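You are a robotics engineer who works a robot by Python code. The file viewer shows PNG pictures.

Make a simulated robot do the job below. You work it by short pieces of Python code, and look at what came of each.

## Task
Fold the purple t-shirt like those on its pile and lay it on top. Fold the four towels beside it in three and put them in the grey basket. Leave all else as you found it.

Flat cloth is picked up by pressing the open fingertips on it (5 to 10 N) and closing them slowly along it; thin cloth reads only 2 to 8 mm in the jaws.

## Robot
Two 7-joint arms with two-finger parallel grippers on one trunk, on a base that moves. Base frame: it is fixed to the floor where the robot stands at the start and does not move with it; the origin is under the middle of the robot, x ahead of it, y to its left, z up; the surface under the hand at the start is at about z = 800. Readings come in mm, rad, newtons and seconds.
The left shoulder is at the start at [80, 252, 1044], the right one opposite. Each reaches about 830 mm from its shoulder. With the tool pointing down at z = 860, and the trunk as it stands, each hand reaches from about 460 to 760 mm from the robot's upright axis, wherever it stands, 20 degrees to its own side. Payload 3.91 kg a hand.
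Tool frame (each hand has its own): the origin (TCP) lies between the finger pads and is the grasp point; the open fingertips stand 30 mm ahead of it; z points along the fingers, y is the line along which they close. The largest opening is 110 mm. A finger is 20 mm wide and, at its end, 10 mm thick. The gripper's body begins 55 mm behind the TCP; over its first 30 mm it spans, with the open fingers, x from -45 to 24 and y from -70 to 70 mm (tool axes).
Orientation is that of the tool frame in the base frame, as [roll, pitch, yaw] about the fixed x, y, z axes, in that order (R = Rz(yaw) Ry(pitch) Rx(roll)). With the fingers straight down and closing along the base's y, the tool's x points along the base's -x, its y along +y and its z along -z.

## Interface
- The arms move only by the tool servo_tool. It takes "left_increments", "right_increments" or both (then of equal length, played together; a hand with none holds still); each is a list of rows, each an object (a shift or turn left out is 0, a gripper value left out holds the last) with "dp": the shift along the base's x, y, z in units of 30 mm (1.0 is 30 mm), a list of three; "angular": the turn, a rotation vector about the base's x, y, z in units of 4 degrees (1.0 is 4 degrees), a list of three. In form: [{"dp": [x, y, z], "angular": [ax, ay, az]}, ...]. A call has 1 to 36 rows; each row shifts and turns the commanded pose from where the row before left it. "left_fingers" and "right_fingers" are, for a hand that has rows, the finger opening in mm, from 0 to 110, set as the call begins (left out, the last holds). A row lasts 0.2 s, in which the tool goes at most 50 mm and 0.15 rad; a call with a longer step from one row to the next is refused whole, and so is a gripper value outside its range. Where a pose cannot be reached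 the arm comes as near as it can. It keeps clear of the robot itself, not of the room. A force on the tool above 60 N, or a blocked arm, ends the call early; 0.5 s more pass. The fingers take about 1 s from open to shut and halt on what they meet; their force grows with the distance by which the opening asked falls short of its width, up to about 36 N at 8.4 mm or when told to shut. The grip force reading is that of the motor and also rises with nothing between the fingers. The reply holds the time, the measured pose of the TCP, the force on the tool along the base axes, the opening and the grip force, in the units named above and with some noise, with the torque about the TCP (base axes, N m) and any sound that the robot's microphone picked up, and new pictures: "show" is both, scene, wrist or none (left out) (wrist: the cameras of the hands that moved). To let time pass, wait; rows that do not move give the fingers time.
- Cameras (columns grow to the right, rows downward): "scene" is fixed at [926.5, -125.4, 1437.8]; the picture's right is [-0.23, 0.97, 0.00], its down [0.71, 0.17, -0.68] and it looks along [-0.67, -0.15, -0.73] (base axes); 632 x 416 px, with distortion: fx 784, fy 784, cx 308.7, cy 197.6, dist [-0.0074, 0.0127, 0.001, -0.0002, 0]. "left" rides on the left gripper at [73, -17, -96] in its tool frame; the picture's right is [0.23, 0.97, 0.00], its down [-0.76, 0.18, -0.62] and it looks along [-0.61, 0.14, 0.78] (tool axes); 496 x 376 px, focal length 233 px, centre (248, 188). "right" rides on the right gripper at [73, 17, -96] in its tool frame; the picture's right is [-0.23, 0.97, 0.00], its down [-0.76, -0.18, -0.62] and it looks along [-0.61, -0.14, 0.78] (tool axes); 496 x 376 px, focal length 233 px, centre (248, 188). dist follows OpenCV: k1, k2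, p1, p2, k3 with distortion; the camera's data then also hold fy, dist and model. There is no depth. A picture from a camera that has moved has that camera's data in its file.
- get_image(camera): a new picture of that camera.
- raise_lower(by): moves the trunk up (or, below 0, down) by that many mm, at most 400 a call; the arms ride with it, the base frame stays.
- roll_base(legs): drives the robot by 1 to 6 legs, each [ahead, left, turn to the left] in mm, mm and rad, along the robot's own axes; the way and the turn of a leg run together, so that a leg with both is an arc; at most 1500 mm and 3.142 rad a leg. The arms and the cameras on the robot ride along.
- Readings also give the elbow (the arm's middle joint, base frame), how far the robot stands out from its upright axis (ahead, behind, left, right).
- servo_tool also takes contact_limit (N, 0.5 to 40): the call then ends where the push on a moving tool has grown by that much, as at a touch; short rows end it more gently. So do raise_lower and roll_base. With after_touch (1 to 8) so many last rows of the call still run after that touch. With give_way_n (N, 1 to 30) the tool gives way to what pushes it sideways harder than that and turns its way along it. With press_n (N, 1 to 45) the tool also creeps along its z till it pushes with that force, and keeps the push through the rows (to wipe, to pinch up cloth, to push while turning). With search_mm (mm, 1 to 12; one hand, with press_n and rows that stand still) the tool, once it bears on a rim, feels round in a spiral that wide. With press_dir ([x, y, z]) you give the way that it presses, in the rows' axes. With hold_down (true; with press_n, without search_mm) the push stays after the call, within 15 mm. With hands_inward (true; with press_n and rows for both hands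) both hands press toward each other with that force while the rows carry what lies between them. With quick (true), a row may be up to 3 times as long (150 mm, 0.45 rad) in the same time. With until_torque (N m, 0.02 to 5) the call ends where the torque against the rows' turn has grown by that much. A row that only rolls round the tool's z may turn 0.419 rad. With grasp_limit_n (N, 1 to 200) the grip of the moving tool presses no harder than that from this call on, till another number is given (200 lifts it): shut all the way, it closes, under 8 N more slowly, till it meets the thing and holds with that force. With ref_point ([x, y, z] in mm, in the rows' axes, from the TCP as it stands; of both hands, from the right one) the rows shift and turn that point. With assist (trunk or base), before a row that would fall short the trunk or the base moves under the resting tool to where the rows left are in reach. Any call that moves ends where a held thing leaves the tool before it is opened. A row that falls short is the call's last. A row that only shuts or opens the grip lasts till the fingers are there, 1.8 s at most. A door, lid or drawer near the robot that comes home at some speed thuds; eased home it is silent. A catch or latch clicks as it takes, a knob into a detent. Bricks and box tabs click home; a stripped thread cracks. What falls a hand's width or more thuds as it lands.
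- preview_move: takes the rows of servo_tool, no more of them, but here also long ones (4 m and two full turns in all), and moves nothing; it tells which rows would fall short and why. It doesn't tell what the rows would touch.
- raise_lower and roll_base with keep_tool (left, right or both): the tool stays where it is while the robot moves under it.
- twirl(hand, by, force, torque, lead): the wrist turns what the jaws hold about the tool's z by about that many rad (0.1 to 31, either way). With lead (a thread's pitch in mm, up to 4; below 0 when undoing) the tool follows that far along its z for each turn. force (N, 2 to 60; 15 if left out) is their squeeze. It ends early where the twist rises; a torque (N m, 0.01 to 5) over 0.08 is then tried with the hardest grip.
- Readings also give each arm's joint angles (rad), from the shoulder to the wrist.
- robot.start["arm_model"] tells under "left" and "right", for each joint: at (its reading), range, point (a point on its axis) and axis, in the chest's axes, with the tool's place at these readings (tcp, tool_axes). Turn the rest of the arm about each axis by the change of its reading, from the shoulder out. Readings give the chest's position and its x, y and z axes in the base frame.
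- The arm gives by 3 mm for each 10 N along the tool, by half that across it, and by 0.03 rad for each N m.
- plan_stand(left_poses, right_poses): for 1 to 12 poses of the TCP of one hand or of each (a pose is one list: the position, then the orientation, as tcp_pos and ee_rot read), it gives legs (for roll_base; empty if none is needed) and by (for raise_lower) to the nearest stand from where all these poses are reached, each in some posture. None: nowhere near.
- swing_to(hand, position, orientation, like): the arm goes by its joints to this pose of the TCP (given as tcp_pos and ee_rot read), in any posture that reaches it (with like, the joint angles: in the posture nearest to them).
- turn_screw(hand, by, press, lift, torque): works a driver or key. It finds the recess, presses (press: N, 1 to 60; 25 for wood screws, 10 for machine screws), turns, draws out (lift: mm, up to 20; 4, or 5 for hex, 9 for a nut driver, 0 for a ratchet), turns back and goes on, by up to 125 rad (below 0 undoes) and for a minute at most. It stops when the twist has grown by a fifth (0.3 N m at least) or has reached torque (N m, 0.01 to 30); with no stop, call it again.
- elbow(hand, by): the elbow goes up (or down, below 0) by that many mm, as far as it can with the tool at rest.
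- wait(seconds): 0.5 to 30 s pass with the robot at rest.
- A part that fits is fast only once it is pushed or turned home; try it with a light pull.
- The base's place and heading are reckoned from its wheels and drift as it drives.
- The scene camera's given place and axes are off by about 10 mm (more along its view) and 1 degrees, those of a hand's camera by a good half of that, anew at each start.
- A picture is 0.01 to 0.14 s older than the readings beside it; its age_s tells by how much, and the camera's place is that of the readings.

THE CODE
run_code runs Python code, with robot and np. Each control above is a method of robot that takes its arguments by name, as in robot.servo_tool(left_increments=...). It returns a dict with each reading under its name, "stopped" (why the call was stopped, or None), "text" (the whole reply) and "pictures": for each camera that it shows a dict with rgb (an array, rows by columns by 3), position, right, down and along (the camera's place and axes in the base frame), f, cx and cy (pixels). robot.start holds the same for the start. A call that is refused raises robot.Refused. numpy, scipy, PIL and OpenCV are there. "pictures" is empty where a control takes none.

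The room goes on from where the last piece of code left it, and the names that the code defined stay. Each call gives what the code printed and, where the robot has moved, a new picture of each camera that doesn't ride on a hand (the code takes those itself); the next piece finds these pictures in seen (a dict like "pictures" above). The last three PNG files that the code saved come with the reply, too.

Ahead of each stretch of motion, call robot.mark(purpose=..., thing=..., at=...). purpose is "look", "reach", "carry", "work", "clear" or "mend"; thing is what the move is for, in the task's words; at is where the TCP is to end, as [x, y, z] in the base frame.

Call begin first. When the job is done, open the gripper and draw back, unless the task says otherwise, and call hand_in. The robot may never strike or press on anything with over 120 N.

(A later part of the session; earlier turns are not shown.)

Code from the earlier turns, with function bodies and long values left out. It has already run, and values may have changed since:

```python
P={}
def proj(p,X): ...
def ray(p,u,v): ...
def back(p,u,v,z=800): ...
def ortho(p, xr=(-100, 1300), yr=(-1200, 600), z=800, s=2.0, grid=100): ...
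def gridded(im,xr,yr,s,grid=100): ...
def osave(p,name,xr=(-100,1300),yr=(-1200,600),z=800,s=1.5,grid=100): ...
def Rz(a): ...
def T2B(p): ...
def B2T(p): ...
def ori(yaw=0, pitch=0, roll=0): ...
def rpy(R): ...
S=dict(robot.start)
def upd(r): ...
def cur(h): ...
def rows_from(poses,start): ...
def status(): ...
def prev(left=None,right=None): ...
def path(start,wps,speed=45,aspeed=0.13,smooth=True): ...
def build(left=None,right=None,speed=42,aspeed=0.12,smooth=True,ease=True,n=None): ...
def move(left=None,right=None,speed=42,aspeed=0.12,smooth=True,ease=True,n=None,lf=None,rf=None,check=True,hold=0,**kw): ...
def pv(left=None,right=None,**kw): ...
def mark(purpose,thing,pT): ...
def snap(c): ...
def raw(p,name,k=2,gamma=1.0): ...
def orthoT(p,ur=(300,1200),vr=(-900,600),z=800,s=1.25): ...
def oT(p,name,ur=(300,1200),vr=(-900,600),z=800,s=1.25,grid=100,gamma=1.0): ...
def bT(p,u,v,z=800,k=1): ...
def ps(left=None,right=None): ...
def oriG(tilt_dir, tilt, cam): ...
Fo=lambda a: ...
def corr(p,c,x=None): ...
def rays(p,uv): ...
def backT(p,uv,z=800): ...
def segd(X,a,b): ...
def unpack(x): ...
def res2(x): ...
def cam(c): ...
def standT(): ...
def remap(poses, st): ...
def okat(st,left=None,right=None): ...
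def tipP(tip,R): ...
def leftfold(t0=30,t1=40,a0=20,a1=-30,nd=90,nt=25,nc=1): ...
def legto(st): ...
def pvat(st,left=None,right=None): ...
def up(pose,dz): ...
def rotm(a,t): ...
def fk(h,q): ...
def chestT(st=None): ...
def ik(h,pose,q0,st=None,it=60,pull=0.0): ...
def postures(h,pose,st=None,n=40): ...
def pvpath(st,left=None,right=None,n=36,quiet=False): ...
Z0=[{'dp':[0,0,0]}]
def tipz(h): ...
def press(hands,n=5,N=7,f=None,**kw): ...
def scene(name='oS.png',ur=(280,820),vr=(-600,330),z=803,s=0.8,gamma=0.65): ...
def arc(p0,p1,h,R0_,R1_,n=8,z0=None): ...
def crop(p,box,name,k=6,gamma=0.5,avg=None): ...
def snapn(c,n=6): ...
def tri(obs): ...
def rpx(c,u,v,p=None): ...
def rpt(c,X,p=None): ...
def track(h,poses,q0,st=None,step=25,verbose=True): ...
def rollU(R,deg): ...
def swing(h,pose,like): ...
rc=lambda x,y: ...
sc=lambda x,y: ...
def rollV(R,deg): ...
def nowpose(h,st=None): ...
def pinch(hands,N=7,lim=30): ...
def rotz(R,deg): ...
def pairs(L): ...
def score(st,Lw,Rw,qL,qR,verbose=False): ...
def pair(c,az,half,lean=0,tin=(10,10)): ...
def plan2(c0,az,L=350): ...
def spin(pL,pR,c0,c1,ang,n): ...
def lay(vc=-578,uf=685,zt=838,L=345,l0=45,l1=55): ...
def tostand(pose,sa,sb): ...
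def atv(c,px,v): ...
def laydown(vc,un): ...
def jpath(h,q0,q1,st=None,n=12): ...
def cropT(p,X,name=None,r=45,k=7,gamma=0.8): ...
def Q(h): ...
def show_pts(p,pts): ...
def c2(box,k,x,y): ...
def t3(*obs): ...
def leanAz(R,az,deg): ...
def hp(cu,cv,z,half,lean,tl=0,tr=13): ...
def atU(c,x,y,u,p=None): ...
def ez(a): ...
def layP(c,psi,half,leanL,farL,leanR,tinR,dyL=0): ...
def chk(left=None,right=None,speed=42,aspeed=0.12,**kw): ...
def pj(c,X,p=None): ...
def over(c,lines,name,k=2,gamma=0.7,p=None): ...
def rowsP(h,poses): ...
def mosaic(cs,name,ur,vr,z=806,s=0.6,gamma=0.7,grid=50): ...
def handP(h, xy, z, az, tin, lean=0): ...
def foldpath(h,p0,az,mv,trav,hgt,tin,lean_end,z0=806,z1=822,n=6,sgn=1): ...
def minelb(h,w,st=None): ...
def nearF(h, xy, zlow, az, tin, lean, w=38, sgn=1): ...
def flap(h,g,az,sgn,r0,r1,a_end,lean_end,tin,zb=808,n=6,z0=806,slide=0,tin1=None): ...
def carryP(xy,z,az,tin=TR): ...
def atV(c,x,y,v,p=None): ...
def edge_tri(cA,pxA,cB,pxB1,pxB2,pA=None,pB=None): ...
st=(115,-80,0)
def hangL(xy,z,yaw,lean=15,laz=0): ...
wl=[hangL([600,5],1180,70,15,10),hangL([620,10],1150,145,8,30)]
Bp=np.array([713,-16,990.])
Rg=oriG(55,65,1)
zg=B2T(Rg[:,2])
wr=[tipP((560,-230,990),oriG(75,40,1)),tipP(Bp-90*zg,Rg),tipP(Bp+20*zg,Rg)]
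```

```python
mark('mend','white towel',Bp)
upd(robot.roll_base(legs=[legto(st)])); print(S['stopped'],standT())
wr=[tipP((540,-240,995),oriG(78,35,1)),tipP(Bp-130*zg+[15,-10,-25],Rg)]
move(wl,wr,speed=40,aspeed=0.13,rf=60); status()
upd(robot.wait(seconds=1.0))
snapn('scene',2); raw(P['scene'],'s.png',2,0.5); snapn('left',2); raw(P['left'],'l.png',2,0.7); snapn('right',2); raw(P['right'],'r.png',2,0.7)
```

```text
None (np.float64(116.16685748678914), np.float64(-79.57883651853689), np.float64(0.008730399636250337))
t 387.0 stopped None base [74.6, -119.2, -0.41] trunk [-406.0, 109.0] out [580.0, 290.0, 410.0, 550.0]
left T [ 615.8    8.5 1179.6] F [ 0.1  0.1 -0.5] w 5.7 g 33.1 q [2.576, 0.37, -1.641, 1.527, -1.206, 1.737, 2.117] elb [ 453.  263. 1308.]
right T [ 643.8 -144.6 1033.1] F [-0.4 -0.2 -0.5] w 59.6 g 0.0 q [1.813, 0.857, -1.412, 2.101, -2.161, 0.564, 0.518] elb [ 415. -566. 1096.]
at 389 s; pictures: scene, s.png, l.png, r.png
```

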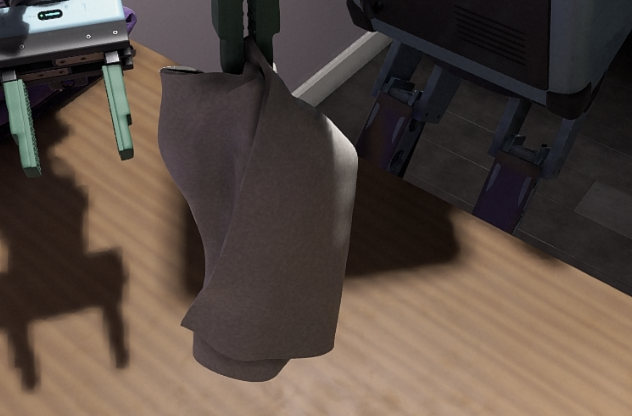

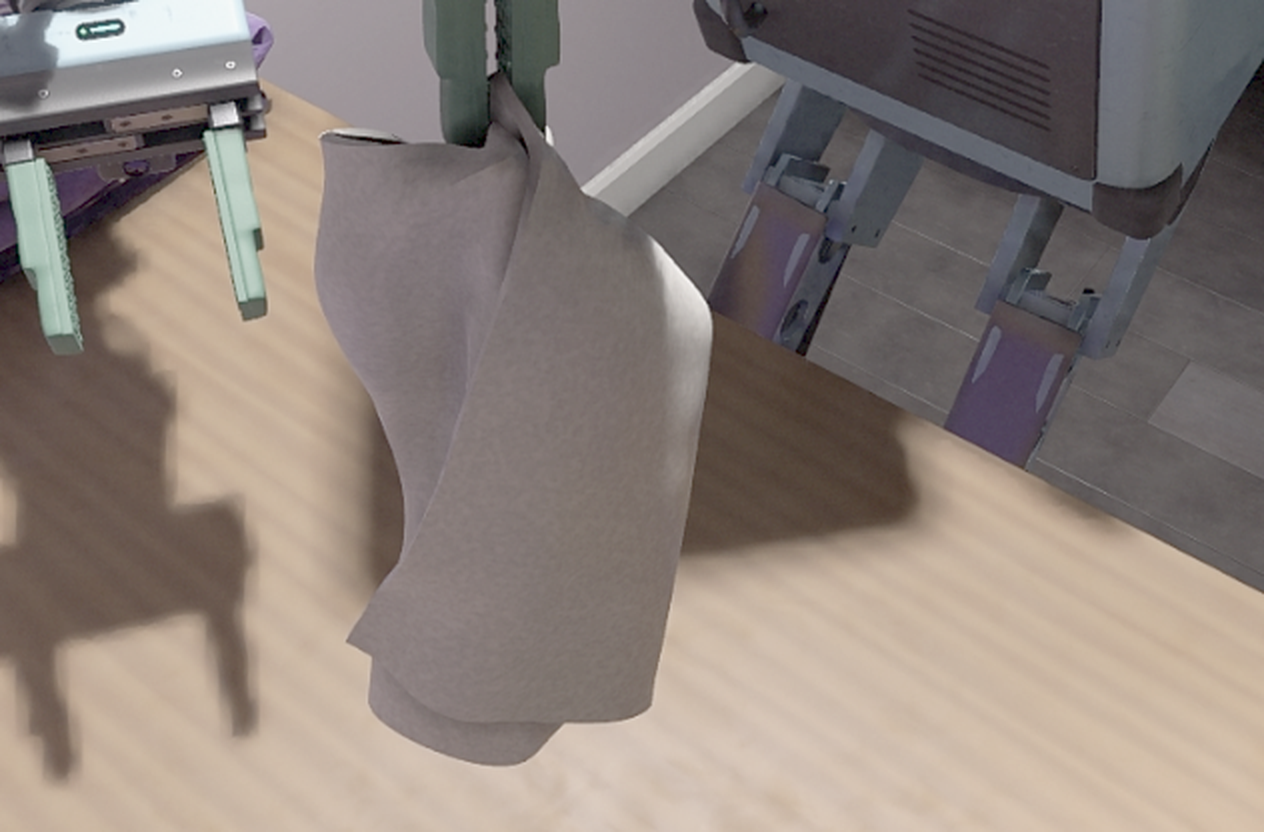

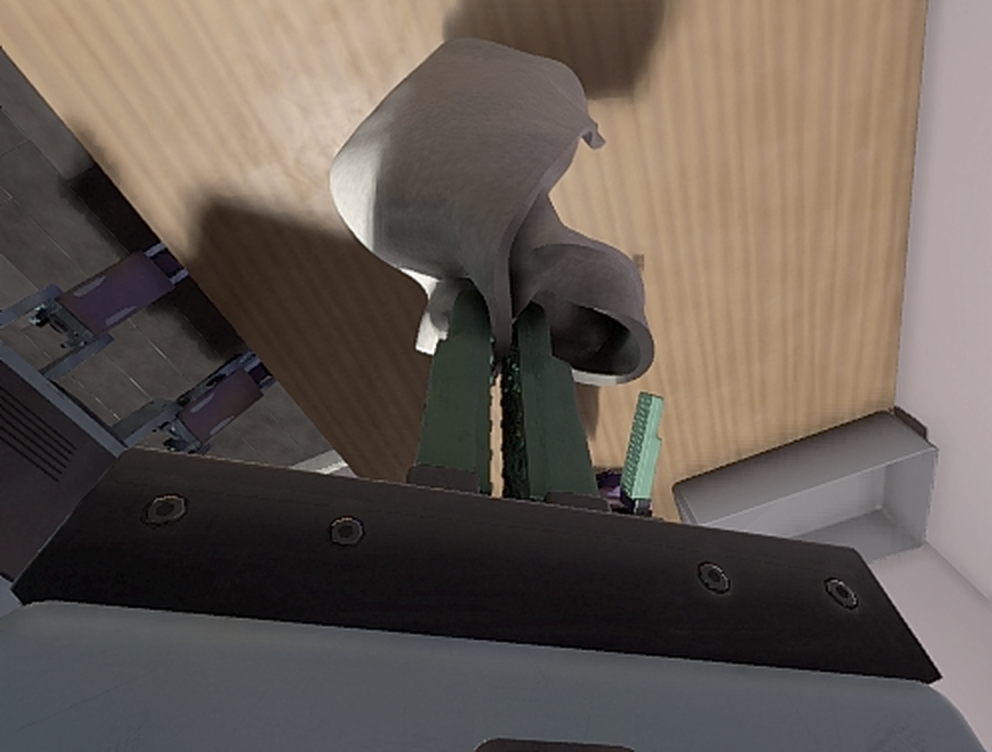

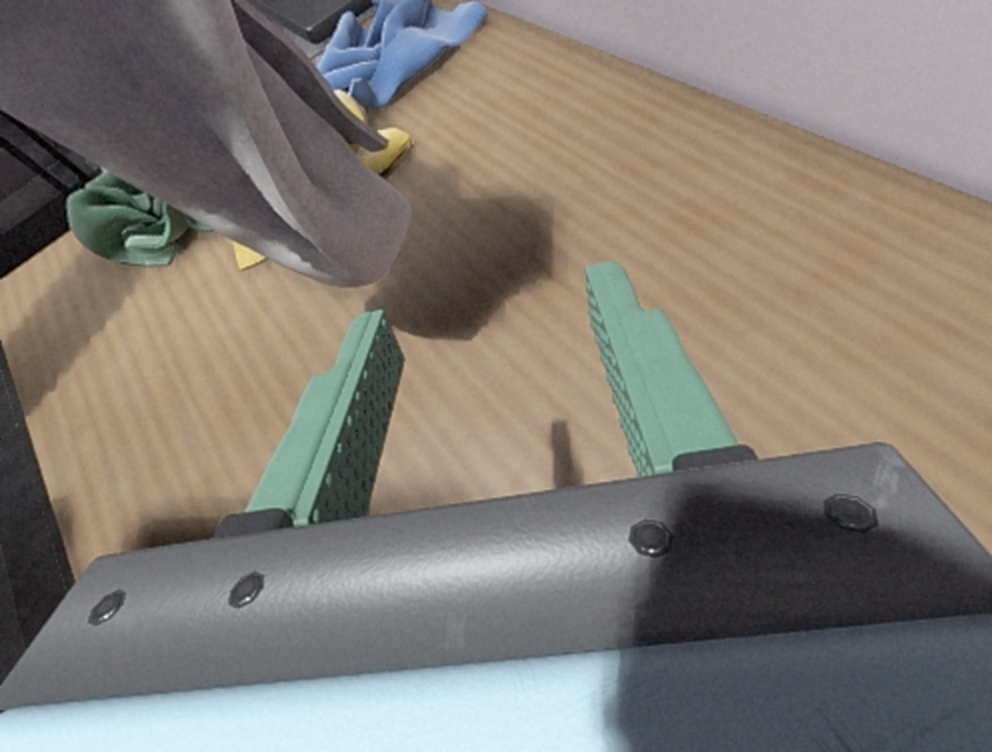

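```python
snapn('scene',2); snapn('left',2); snapn('right',2)
crop(P['scene'],(150,230,340,400),'a.png',k=5,gamma=0.6); crop(P['right'],(90,0,240,150),'b.png',k=6,gamma=0.7); crop(P['left'],(200,10,330,130),'c.png',k=7,gamma=0.7)
print(tri([rpx('scene',347/2,641/2),rpx('right',387/2,143/2),rpx('left',603/2,143/2)]))
```

```text
(array([703.7,  12.4, 994. ]), [4.0, 3.9, 3.7])
at 390 s; pictures: a.png, b.png, c.png
```

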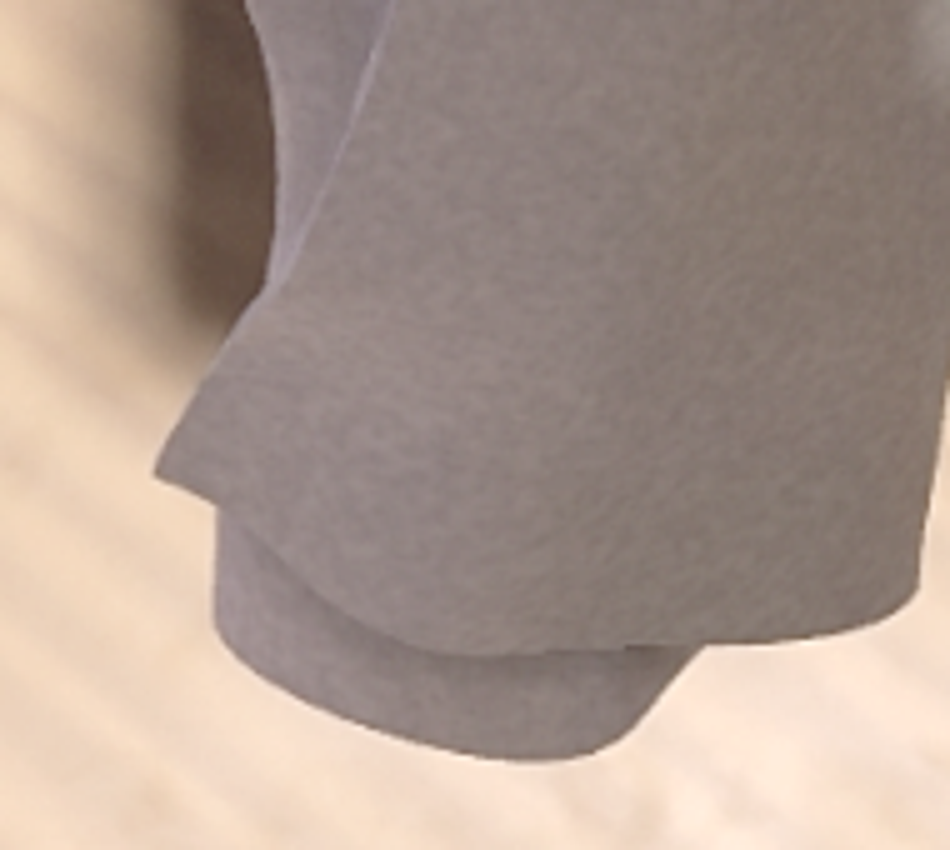

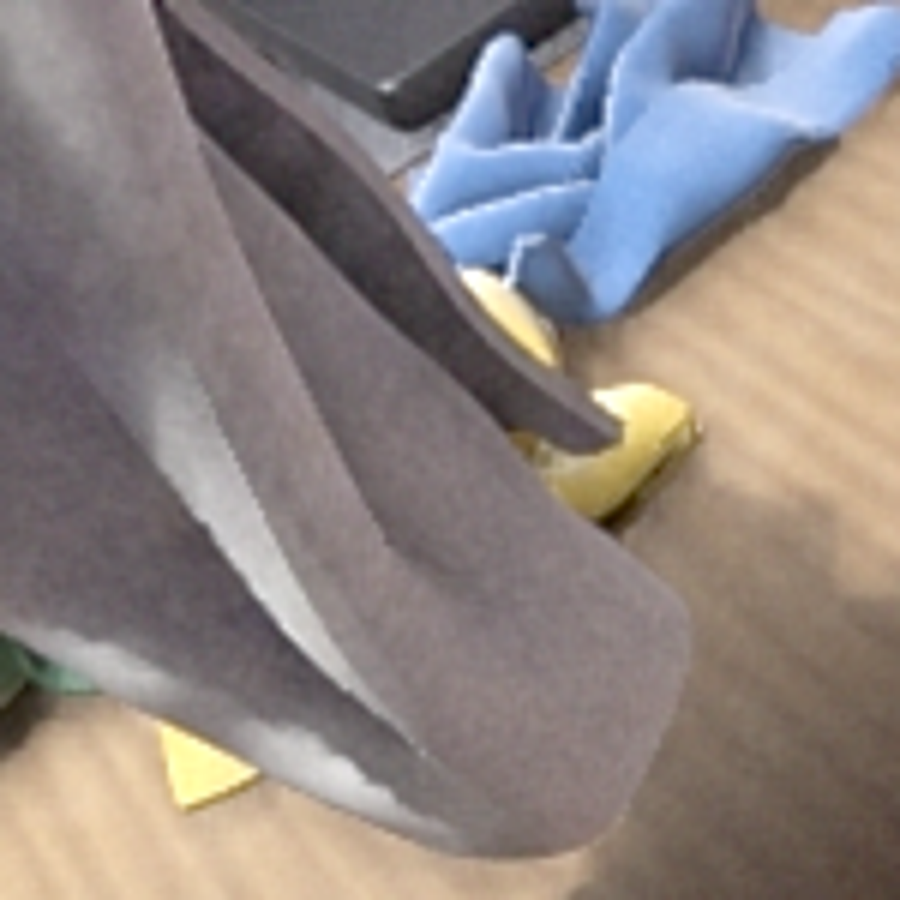

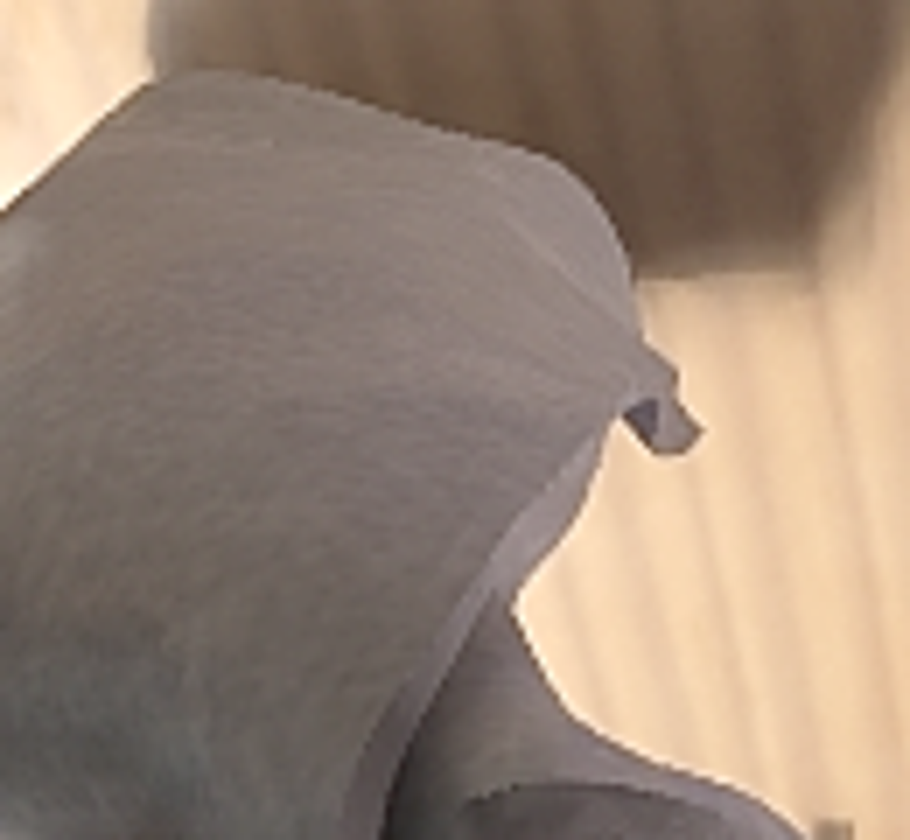

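```python
def curve_tri(cA,ptsA,cB,ptsB,pA=None,pB=None):
    # for each point of A find best-matching point on polyline B
    out=[]
    B=np.array(ptsB,float); fine=np.concatenate([B[i]+(B[i+1]-B[i])*np.linspace(0,1,40)[:,None] for i in range(len(B)-1)])
    RB=[rpx(cB,*q,p=pB) for q in fine]
    for a in ptsA:
        ra=rpx(cA,*a,p=pA); res=[tri([ra,rb]) for rb in RB]; i=int(np.argmin([r[1][0] for r in res])); out.append((res[i][0],res[i][1][0],i))
    return out
A=[c2((150,230),5,*q) for q in [(155,472),(210,380),(265,295),(330,170),(390,10)]]
Bq=[c2((90,0),6,*q) for q in [(622,435),(560,378),(480,310),(390,190),(300,90),(190,0)]]
for r in curve_tri('scene',A,'right',Bq): print('short',r)
A=[c2((150,230),5,*q) for q in [(215,505),(310,590),(450,655),(650,648)]]
Bq=[c2((200,10),7,*q) for q in [(703,430),(645,345),(630,260),(550,158),(430,122),(220,70),(150,85)]]
for r in curve_tri('scene',A,'left',Bq): print('long',r)
```

```text
short (array([701.2,  13.1, 991.6]), 1.6, 0)
short (array([ 694.2,   16.7, 1006.7]), 0.0, 46)
short (array([ 689.1,   24.1, 1026.1]), 0.0, 99)
short (array([ 683.1,   32.6, 1052.4]), 0.0, 171)
short (array([ 672.7,   29.1, 1065.8]), 5.2, 199)
long (array([702.2,  23. , 992.6]), 0.1, 16)
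long (array([701.3,  38.4, 985.5]), 0.0, 63)
long (array([696. ,  58.1, 981.9]), 0.0, 112)
long (array([675.4,  75.5, 974. ]), 0.1, 166)
at 390 s; pictures: none, as the robot has not moved
```

```python
def Rzy(z,y):
    z=np.asarray(z,float); z/=np.linalg.norm(z); y=np.asarray(y,float); y=y-z*(y@z); y/=np.linalg.norm(y); x=np.cross(y,z)
    return np.stack([T2B(x),T2B(y),T2B(z)],1)
zg=np.array([0.04,0.98,-0.17]); nn=np.array([0.945,0.08,0.31])
Rg=Rzy(zg,nn)
if B2T(Rg[:,0])[2]<0: Rg=Rzy(zg,-nn)
print(B2T(Rg[:,0]).round(2)); zg=B2T(Rg[:,2]); G=np.array([705,43,1003.])
wr=[tipP(G-85*zg+[6,0,0],Rg),tipP(G-45*zg,Rg)]
track('right',[nowpose('right')]+wr+[tipP(G,Rg)],Q('right')); print(chk(None,wr+[tipP(G,Rg)],30))
```

```text
[-0.32  0.17  0.93]
  [ 1.81  0.86 -1.41  2.1  -2.16  0.56  0.52] err 0 elb [ 415. -566. 1096.] wr [ 545. -286. 1113.]
  [ 1.57  0.45 -1.08  1.37 -0.87  0.81 -1.5 ] err 0 elb [ 464. -454. 1017.] wr [ 699. -257. 1055.]
  [ 1.58  0.37 -1.12  1.35 -0.91  0.75 -1.48] err 0 elb [ 472. -430. 1015.] wr [ 694. -218. 1048.]
  [ 1.59  0.26 -1.15  1.27 -0.93  0.71 -1.48] err 0 elb [ 481. -393. 1014.] wr [ 696. -174. 1041.]
every row is in reach
at 390 s; pictures: scene
```

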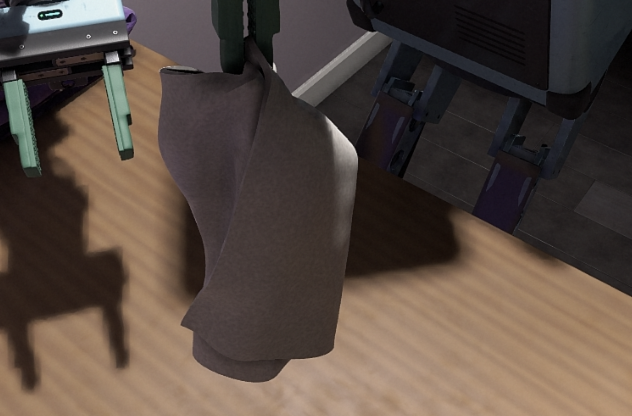

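```python
mark('reach','white towel',tipP(G,Rg)[0])
move(None,wr,speed=26,aspeed=0.12,rf=36); status()
snapn('right',2); raw(P['right'],'r.png',2,0.7); snapn('scene',2); raw(P['scene'],'s.png',2,0.6)
```

```text
t 392.9 stopped None base [74.6, -119.2, -0.41] trunk [-406.0, 109.0] out [650.0, 290.0, 410.0, 430.0]
left T [ 615.9    7.8 1180.1] F [ 0.3  0.3 -0.3] w 5.7 g 32.5 q [2.576, 0.37, -1.641, 1.527, -1.206, 1.737, 2.114] elb [ 453.  263. 1308.]
right T [ 702.1  -30.  1015.5] F [-0.6  0.1 -0.5] w 35.3 g 0.1 q [1.555, 0.363, -1.086, 1.354, -0.951, 0.766, -1.459] elb [ 471. -427. 1009.]
at 393 s; pictures: scene, r.png, s.png
```

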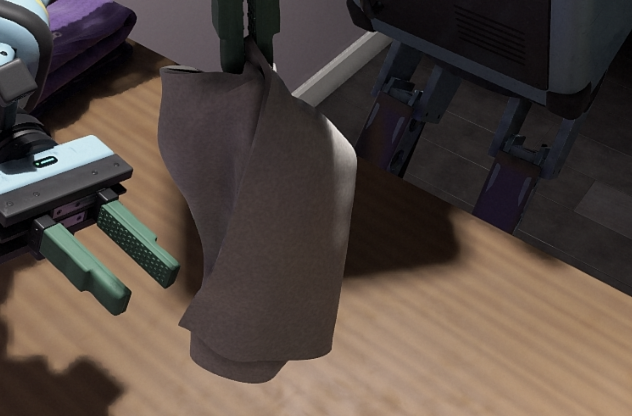

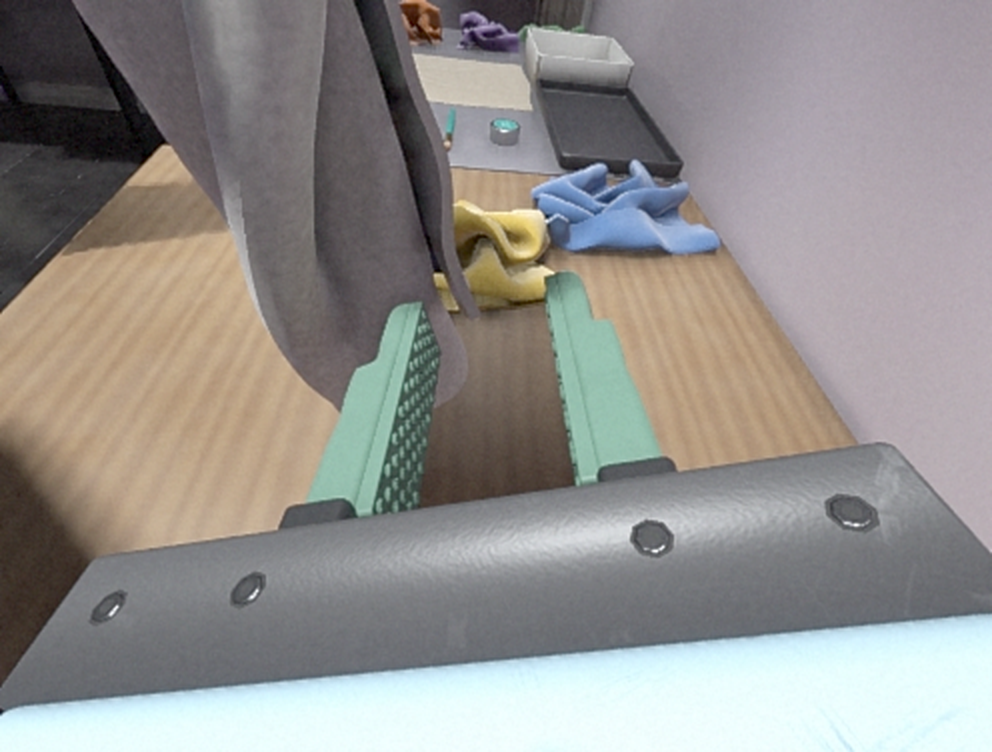

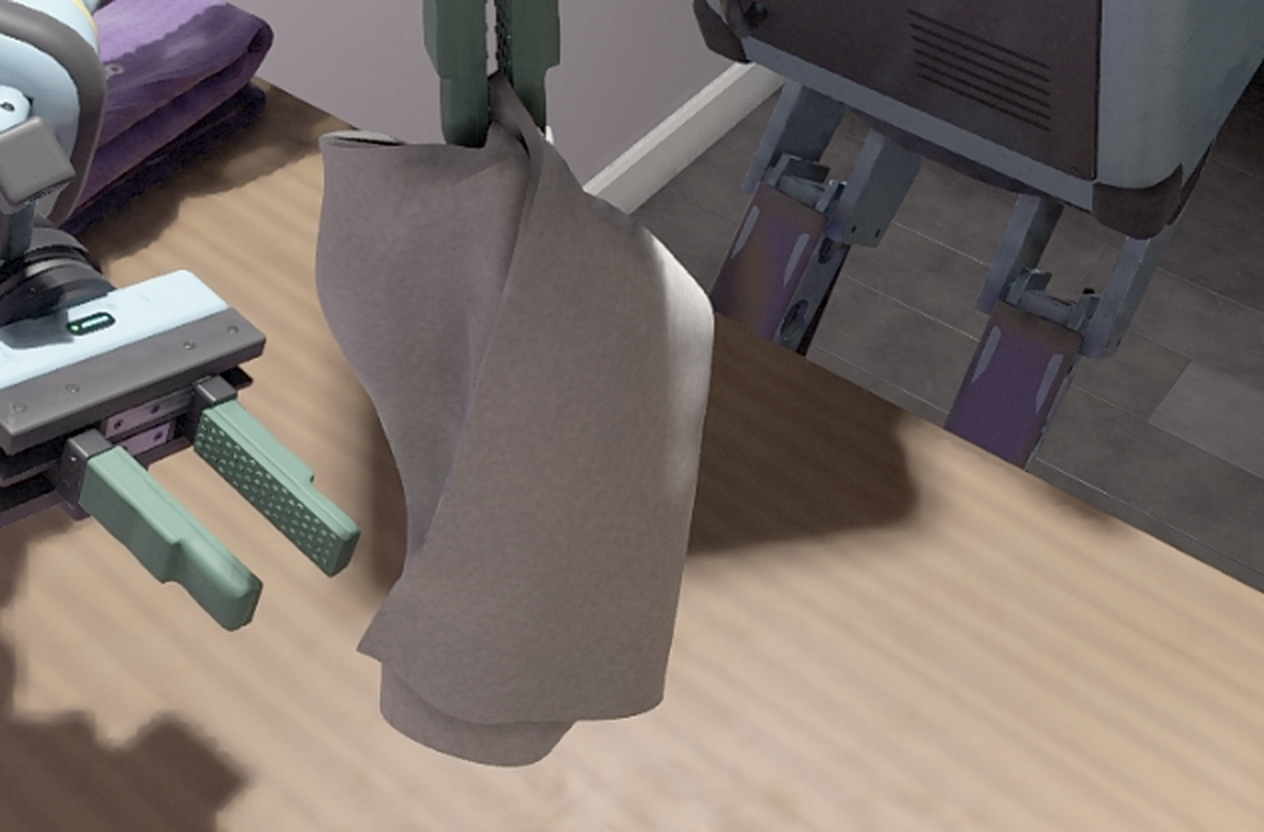

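```python
move(None,[tipP(G+[3,0,1],Rg)],speed=20)
snapn('right',1); raw(P['right'],'r0.png',1.6,0.7)
upd(robot.servo_tool(right_increments=Z0*3,right_fingers=0,grasp_limit_n=30)); status()
snapn('right',2); raw(P['right'],'r.png',1.6,0.7); snapn('scene',2); raw(P['scene'],'s.png',2,0.6)
```

```text
t 400.1 stopped None base [74.6, -119.2, -0.41] trunk [-406.0, 109.0] out [650.0, 290.0, 410.0, 390.0]
left T [ 615.9    8.  1180.1] F [ 0.2  0.2 -0.3] w 5.7 g 33.3 q [2.576, 0.37, -1.641, 1.527, -1.206, 1.737, 2.114] elb [ 453.  263. 1308.]
right T [ 706.9   13.2 1009.2] F [-0.5 -0.  -0.3] w 0.0 g 7.5 q [1.569, 0.25, -1.107, 1.255, -0.976, 0.74, -1.461] elb [ 480. -389. 1009.]
at 400 s; pictures: scene, r0.png, r.png, s.png
```

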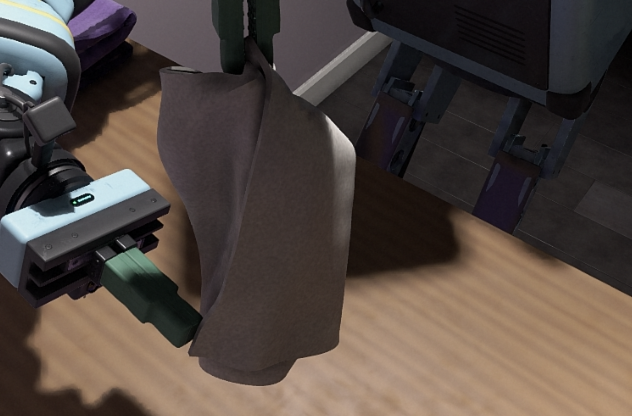

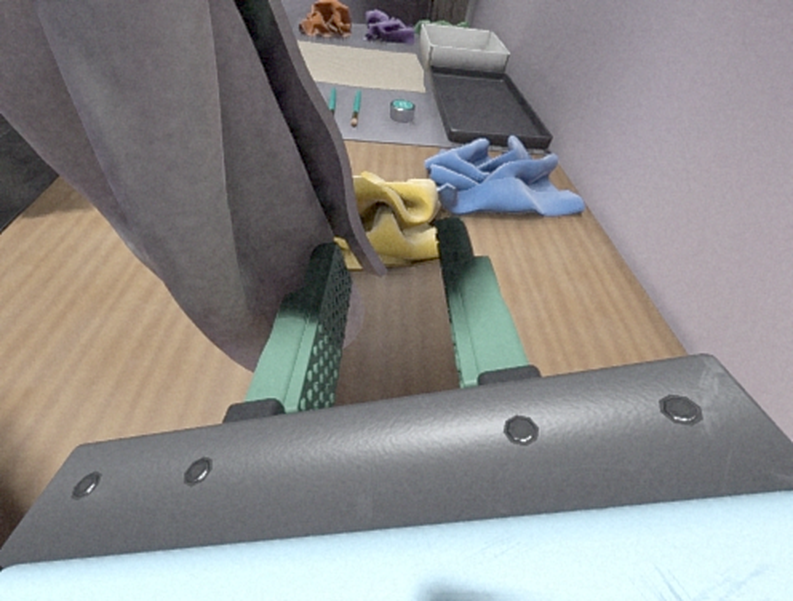

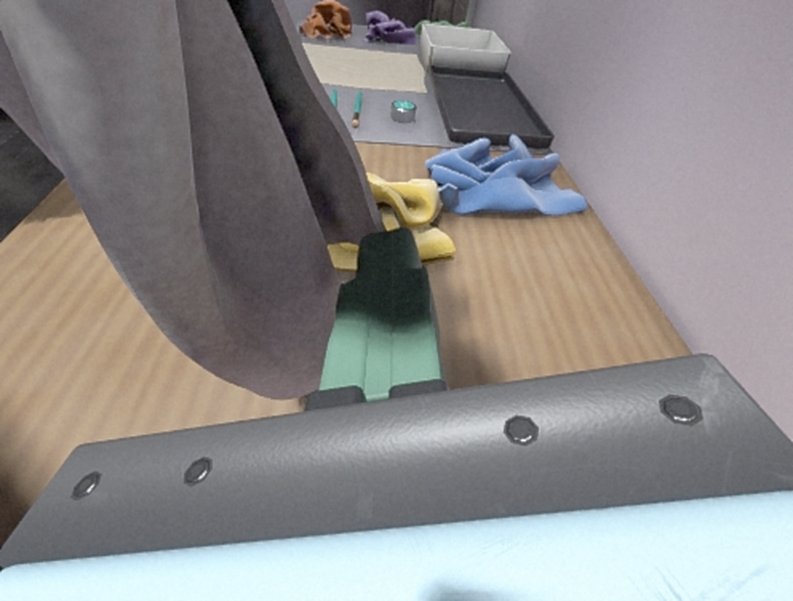

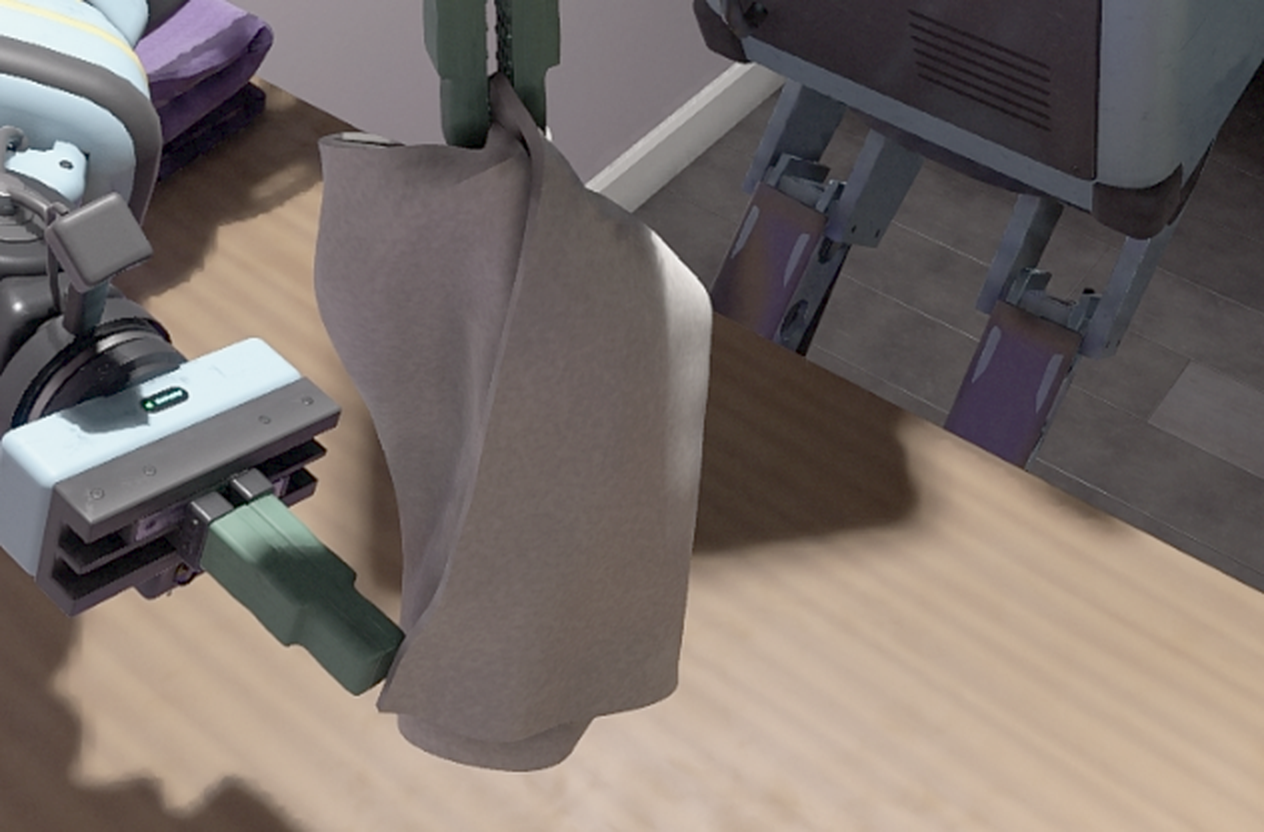

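```python
snapn('scene',1); snapn('left',1); snapn('right',1)
crop(P['scene'],(150,280,270,400),'a.png',k=7,gamma=0.6); crop(P['left'],(230,10,360,130),'c.png',k=7,gamma=0.7); print(tipz('right'))
```

```text
[ 708.20099306   42.69170273 1004.08926491]
at 400 s; pictures: a.png, c.png
```

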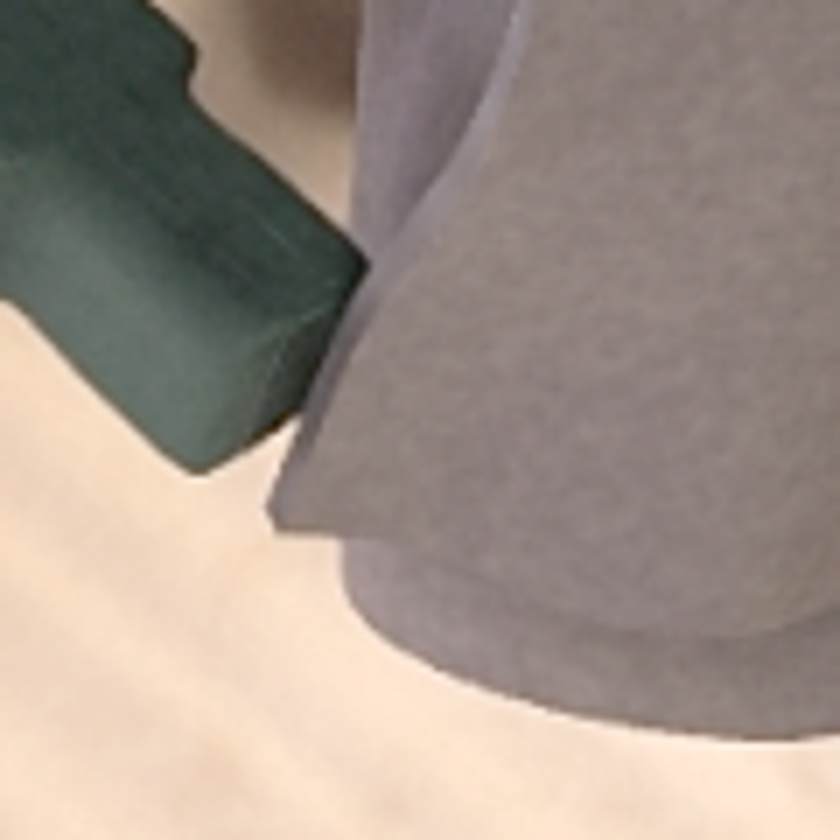

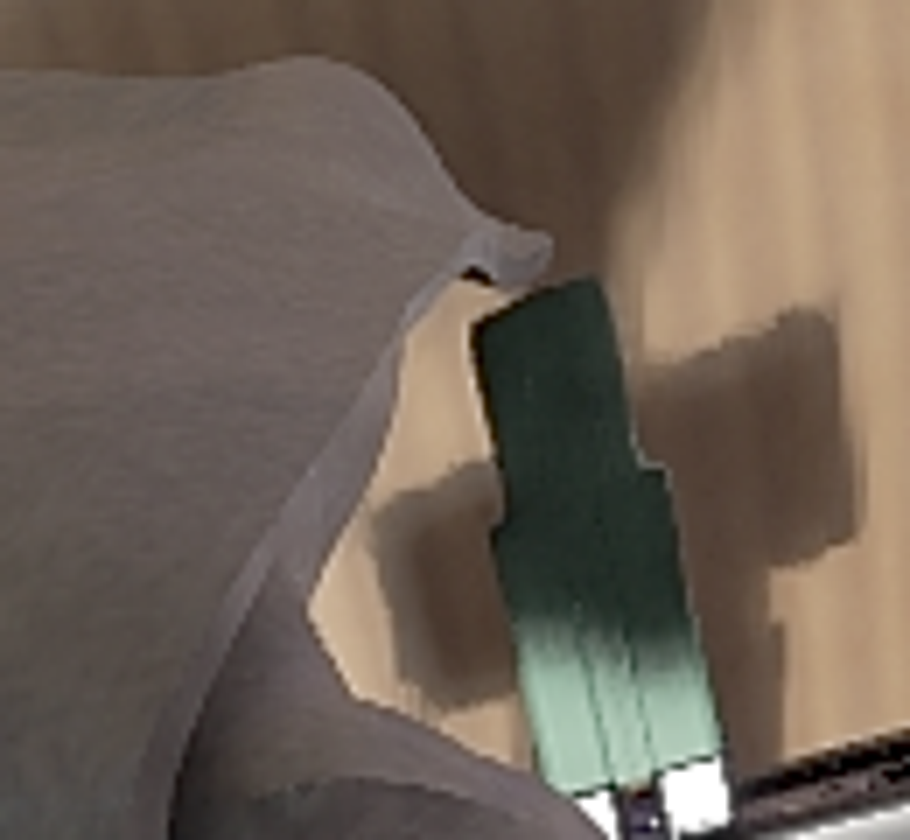

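```python
mark('mend','white towel',tipP(G,Rg)[0])
move(None,[tipP(G+[3,-3,-4],Rg)],n=1,hold=3,rf=44)
snapn('scene',1); snapn('left',1); snapn('right',1)
crop(P['scene'],(130,260,270,400),'a.png',k=6,gamma=0.6); crop(P['left'],(230,10,360,130),'c.png',k=7,gamma=0.7); raw(P['right'],'r.png',2,0.7); print(tipz('right'))
```

```text
[708.49790811  39.68486976 998.86553284]
at 401 s; pictures: scene, a.png, c.png, r.png
```

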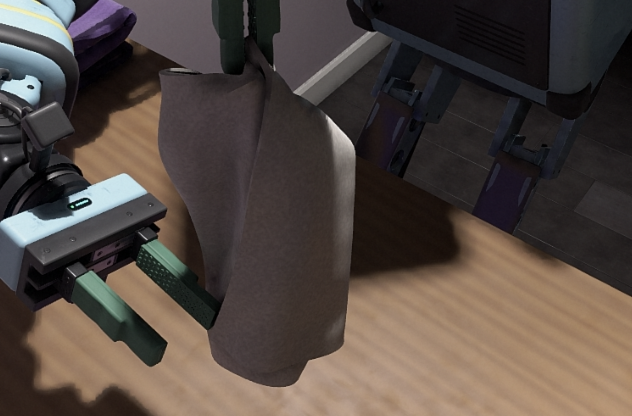

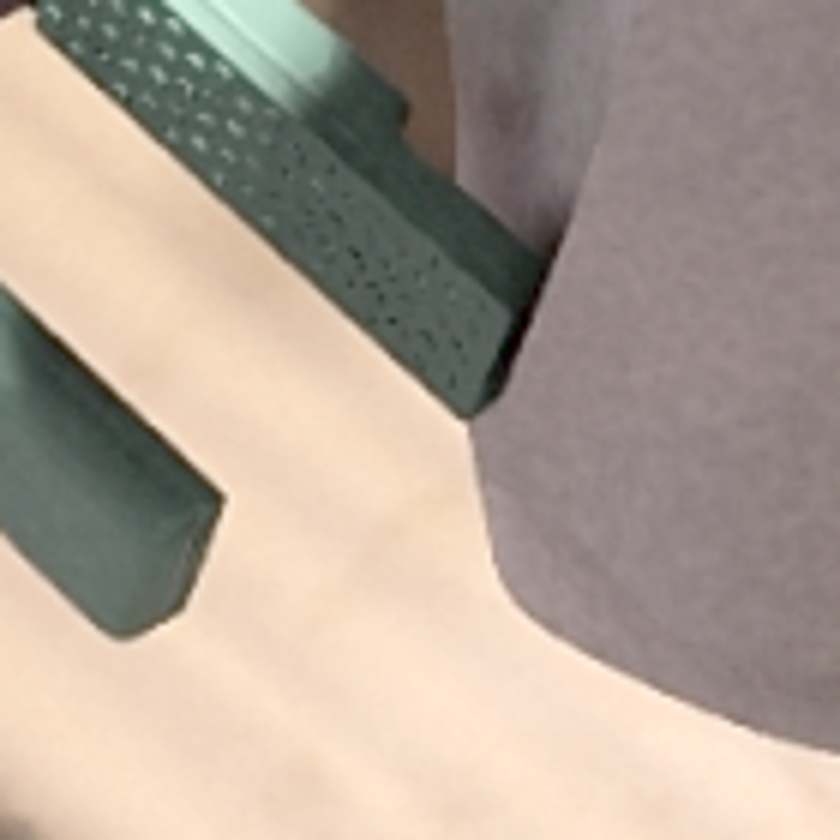

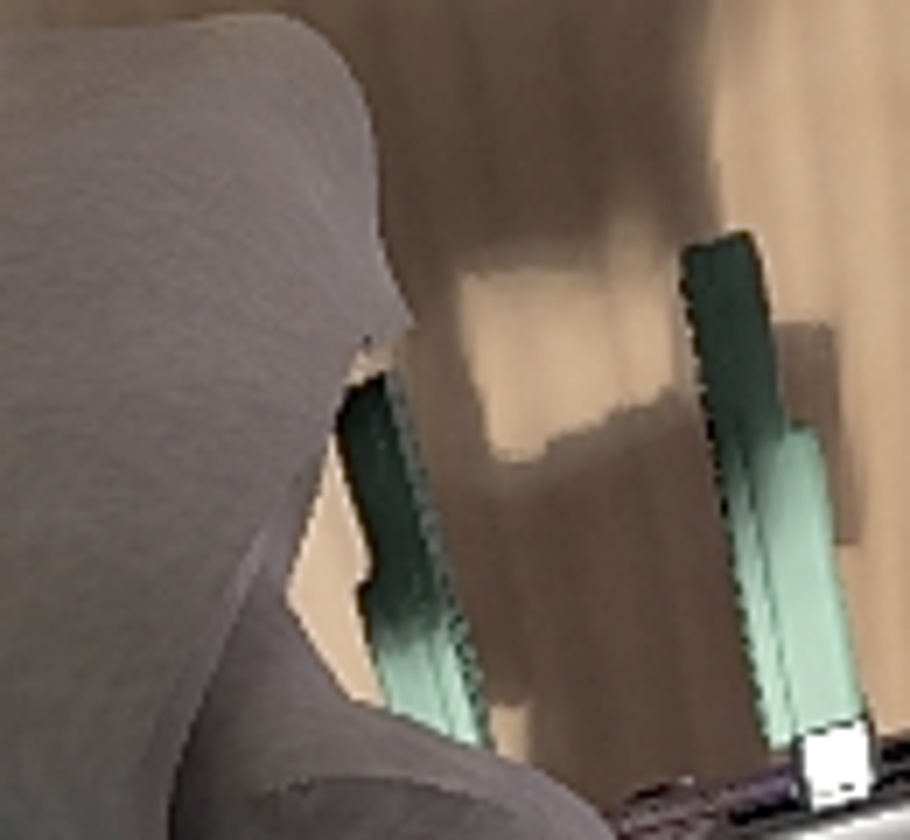

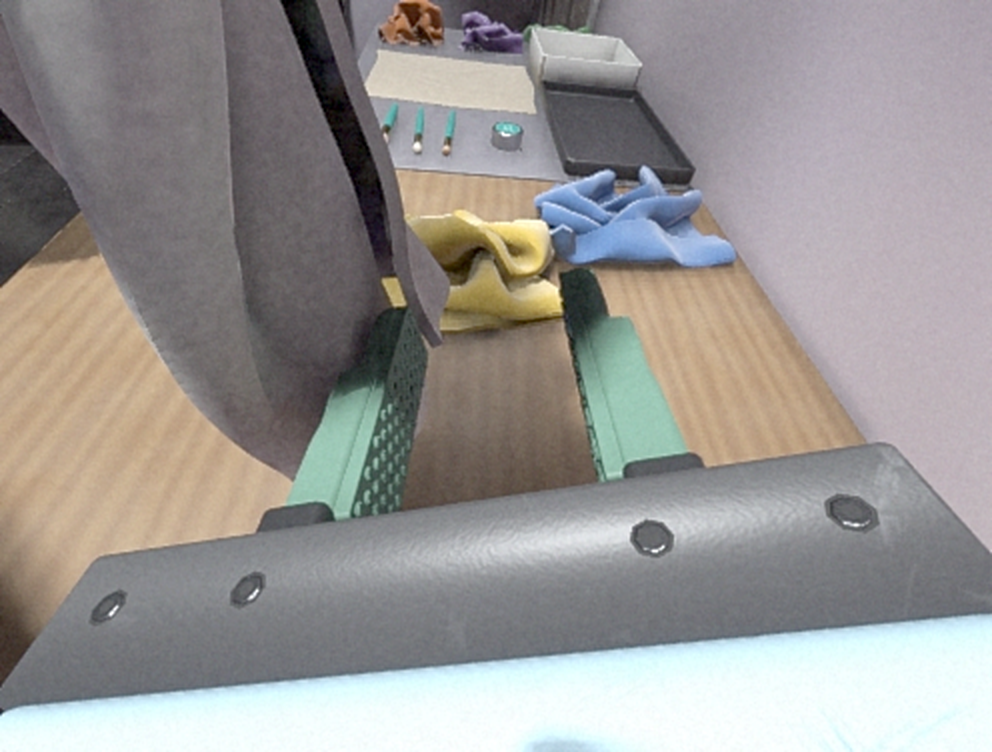

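```python
status()
for c in ['scene','left','right']:
    snap(c); raw(P[c],c+'.png',k=2,gamma=0.9)
```

```text
t 401.0 stopped None base [74.6, -119.2, -0.41] trunk [-406.0, 109.0] out [650.0, 290.0, 410.0, 390.0]
left T [ 615.8    7.9 1180.1] F [ 0.1  0.2 -0.3] w 5.7 g 34.0 q [2.576, 0.37, -1.639, 1.527, -1.206, 1.737, 2.114] elb [ 453.  263. 1308.]
right T [ 707.4   10.1 1003.9] F [-0.6  0.1 -0.4] w 43.7 g 0.0 q [1.557, 0.248, -1.096, 1.243, -0.969, 0.757, -1.494] elb [ 479. -389. 1005.]
at 401 s; pictures: scene.png, left.png, right.png
```

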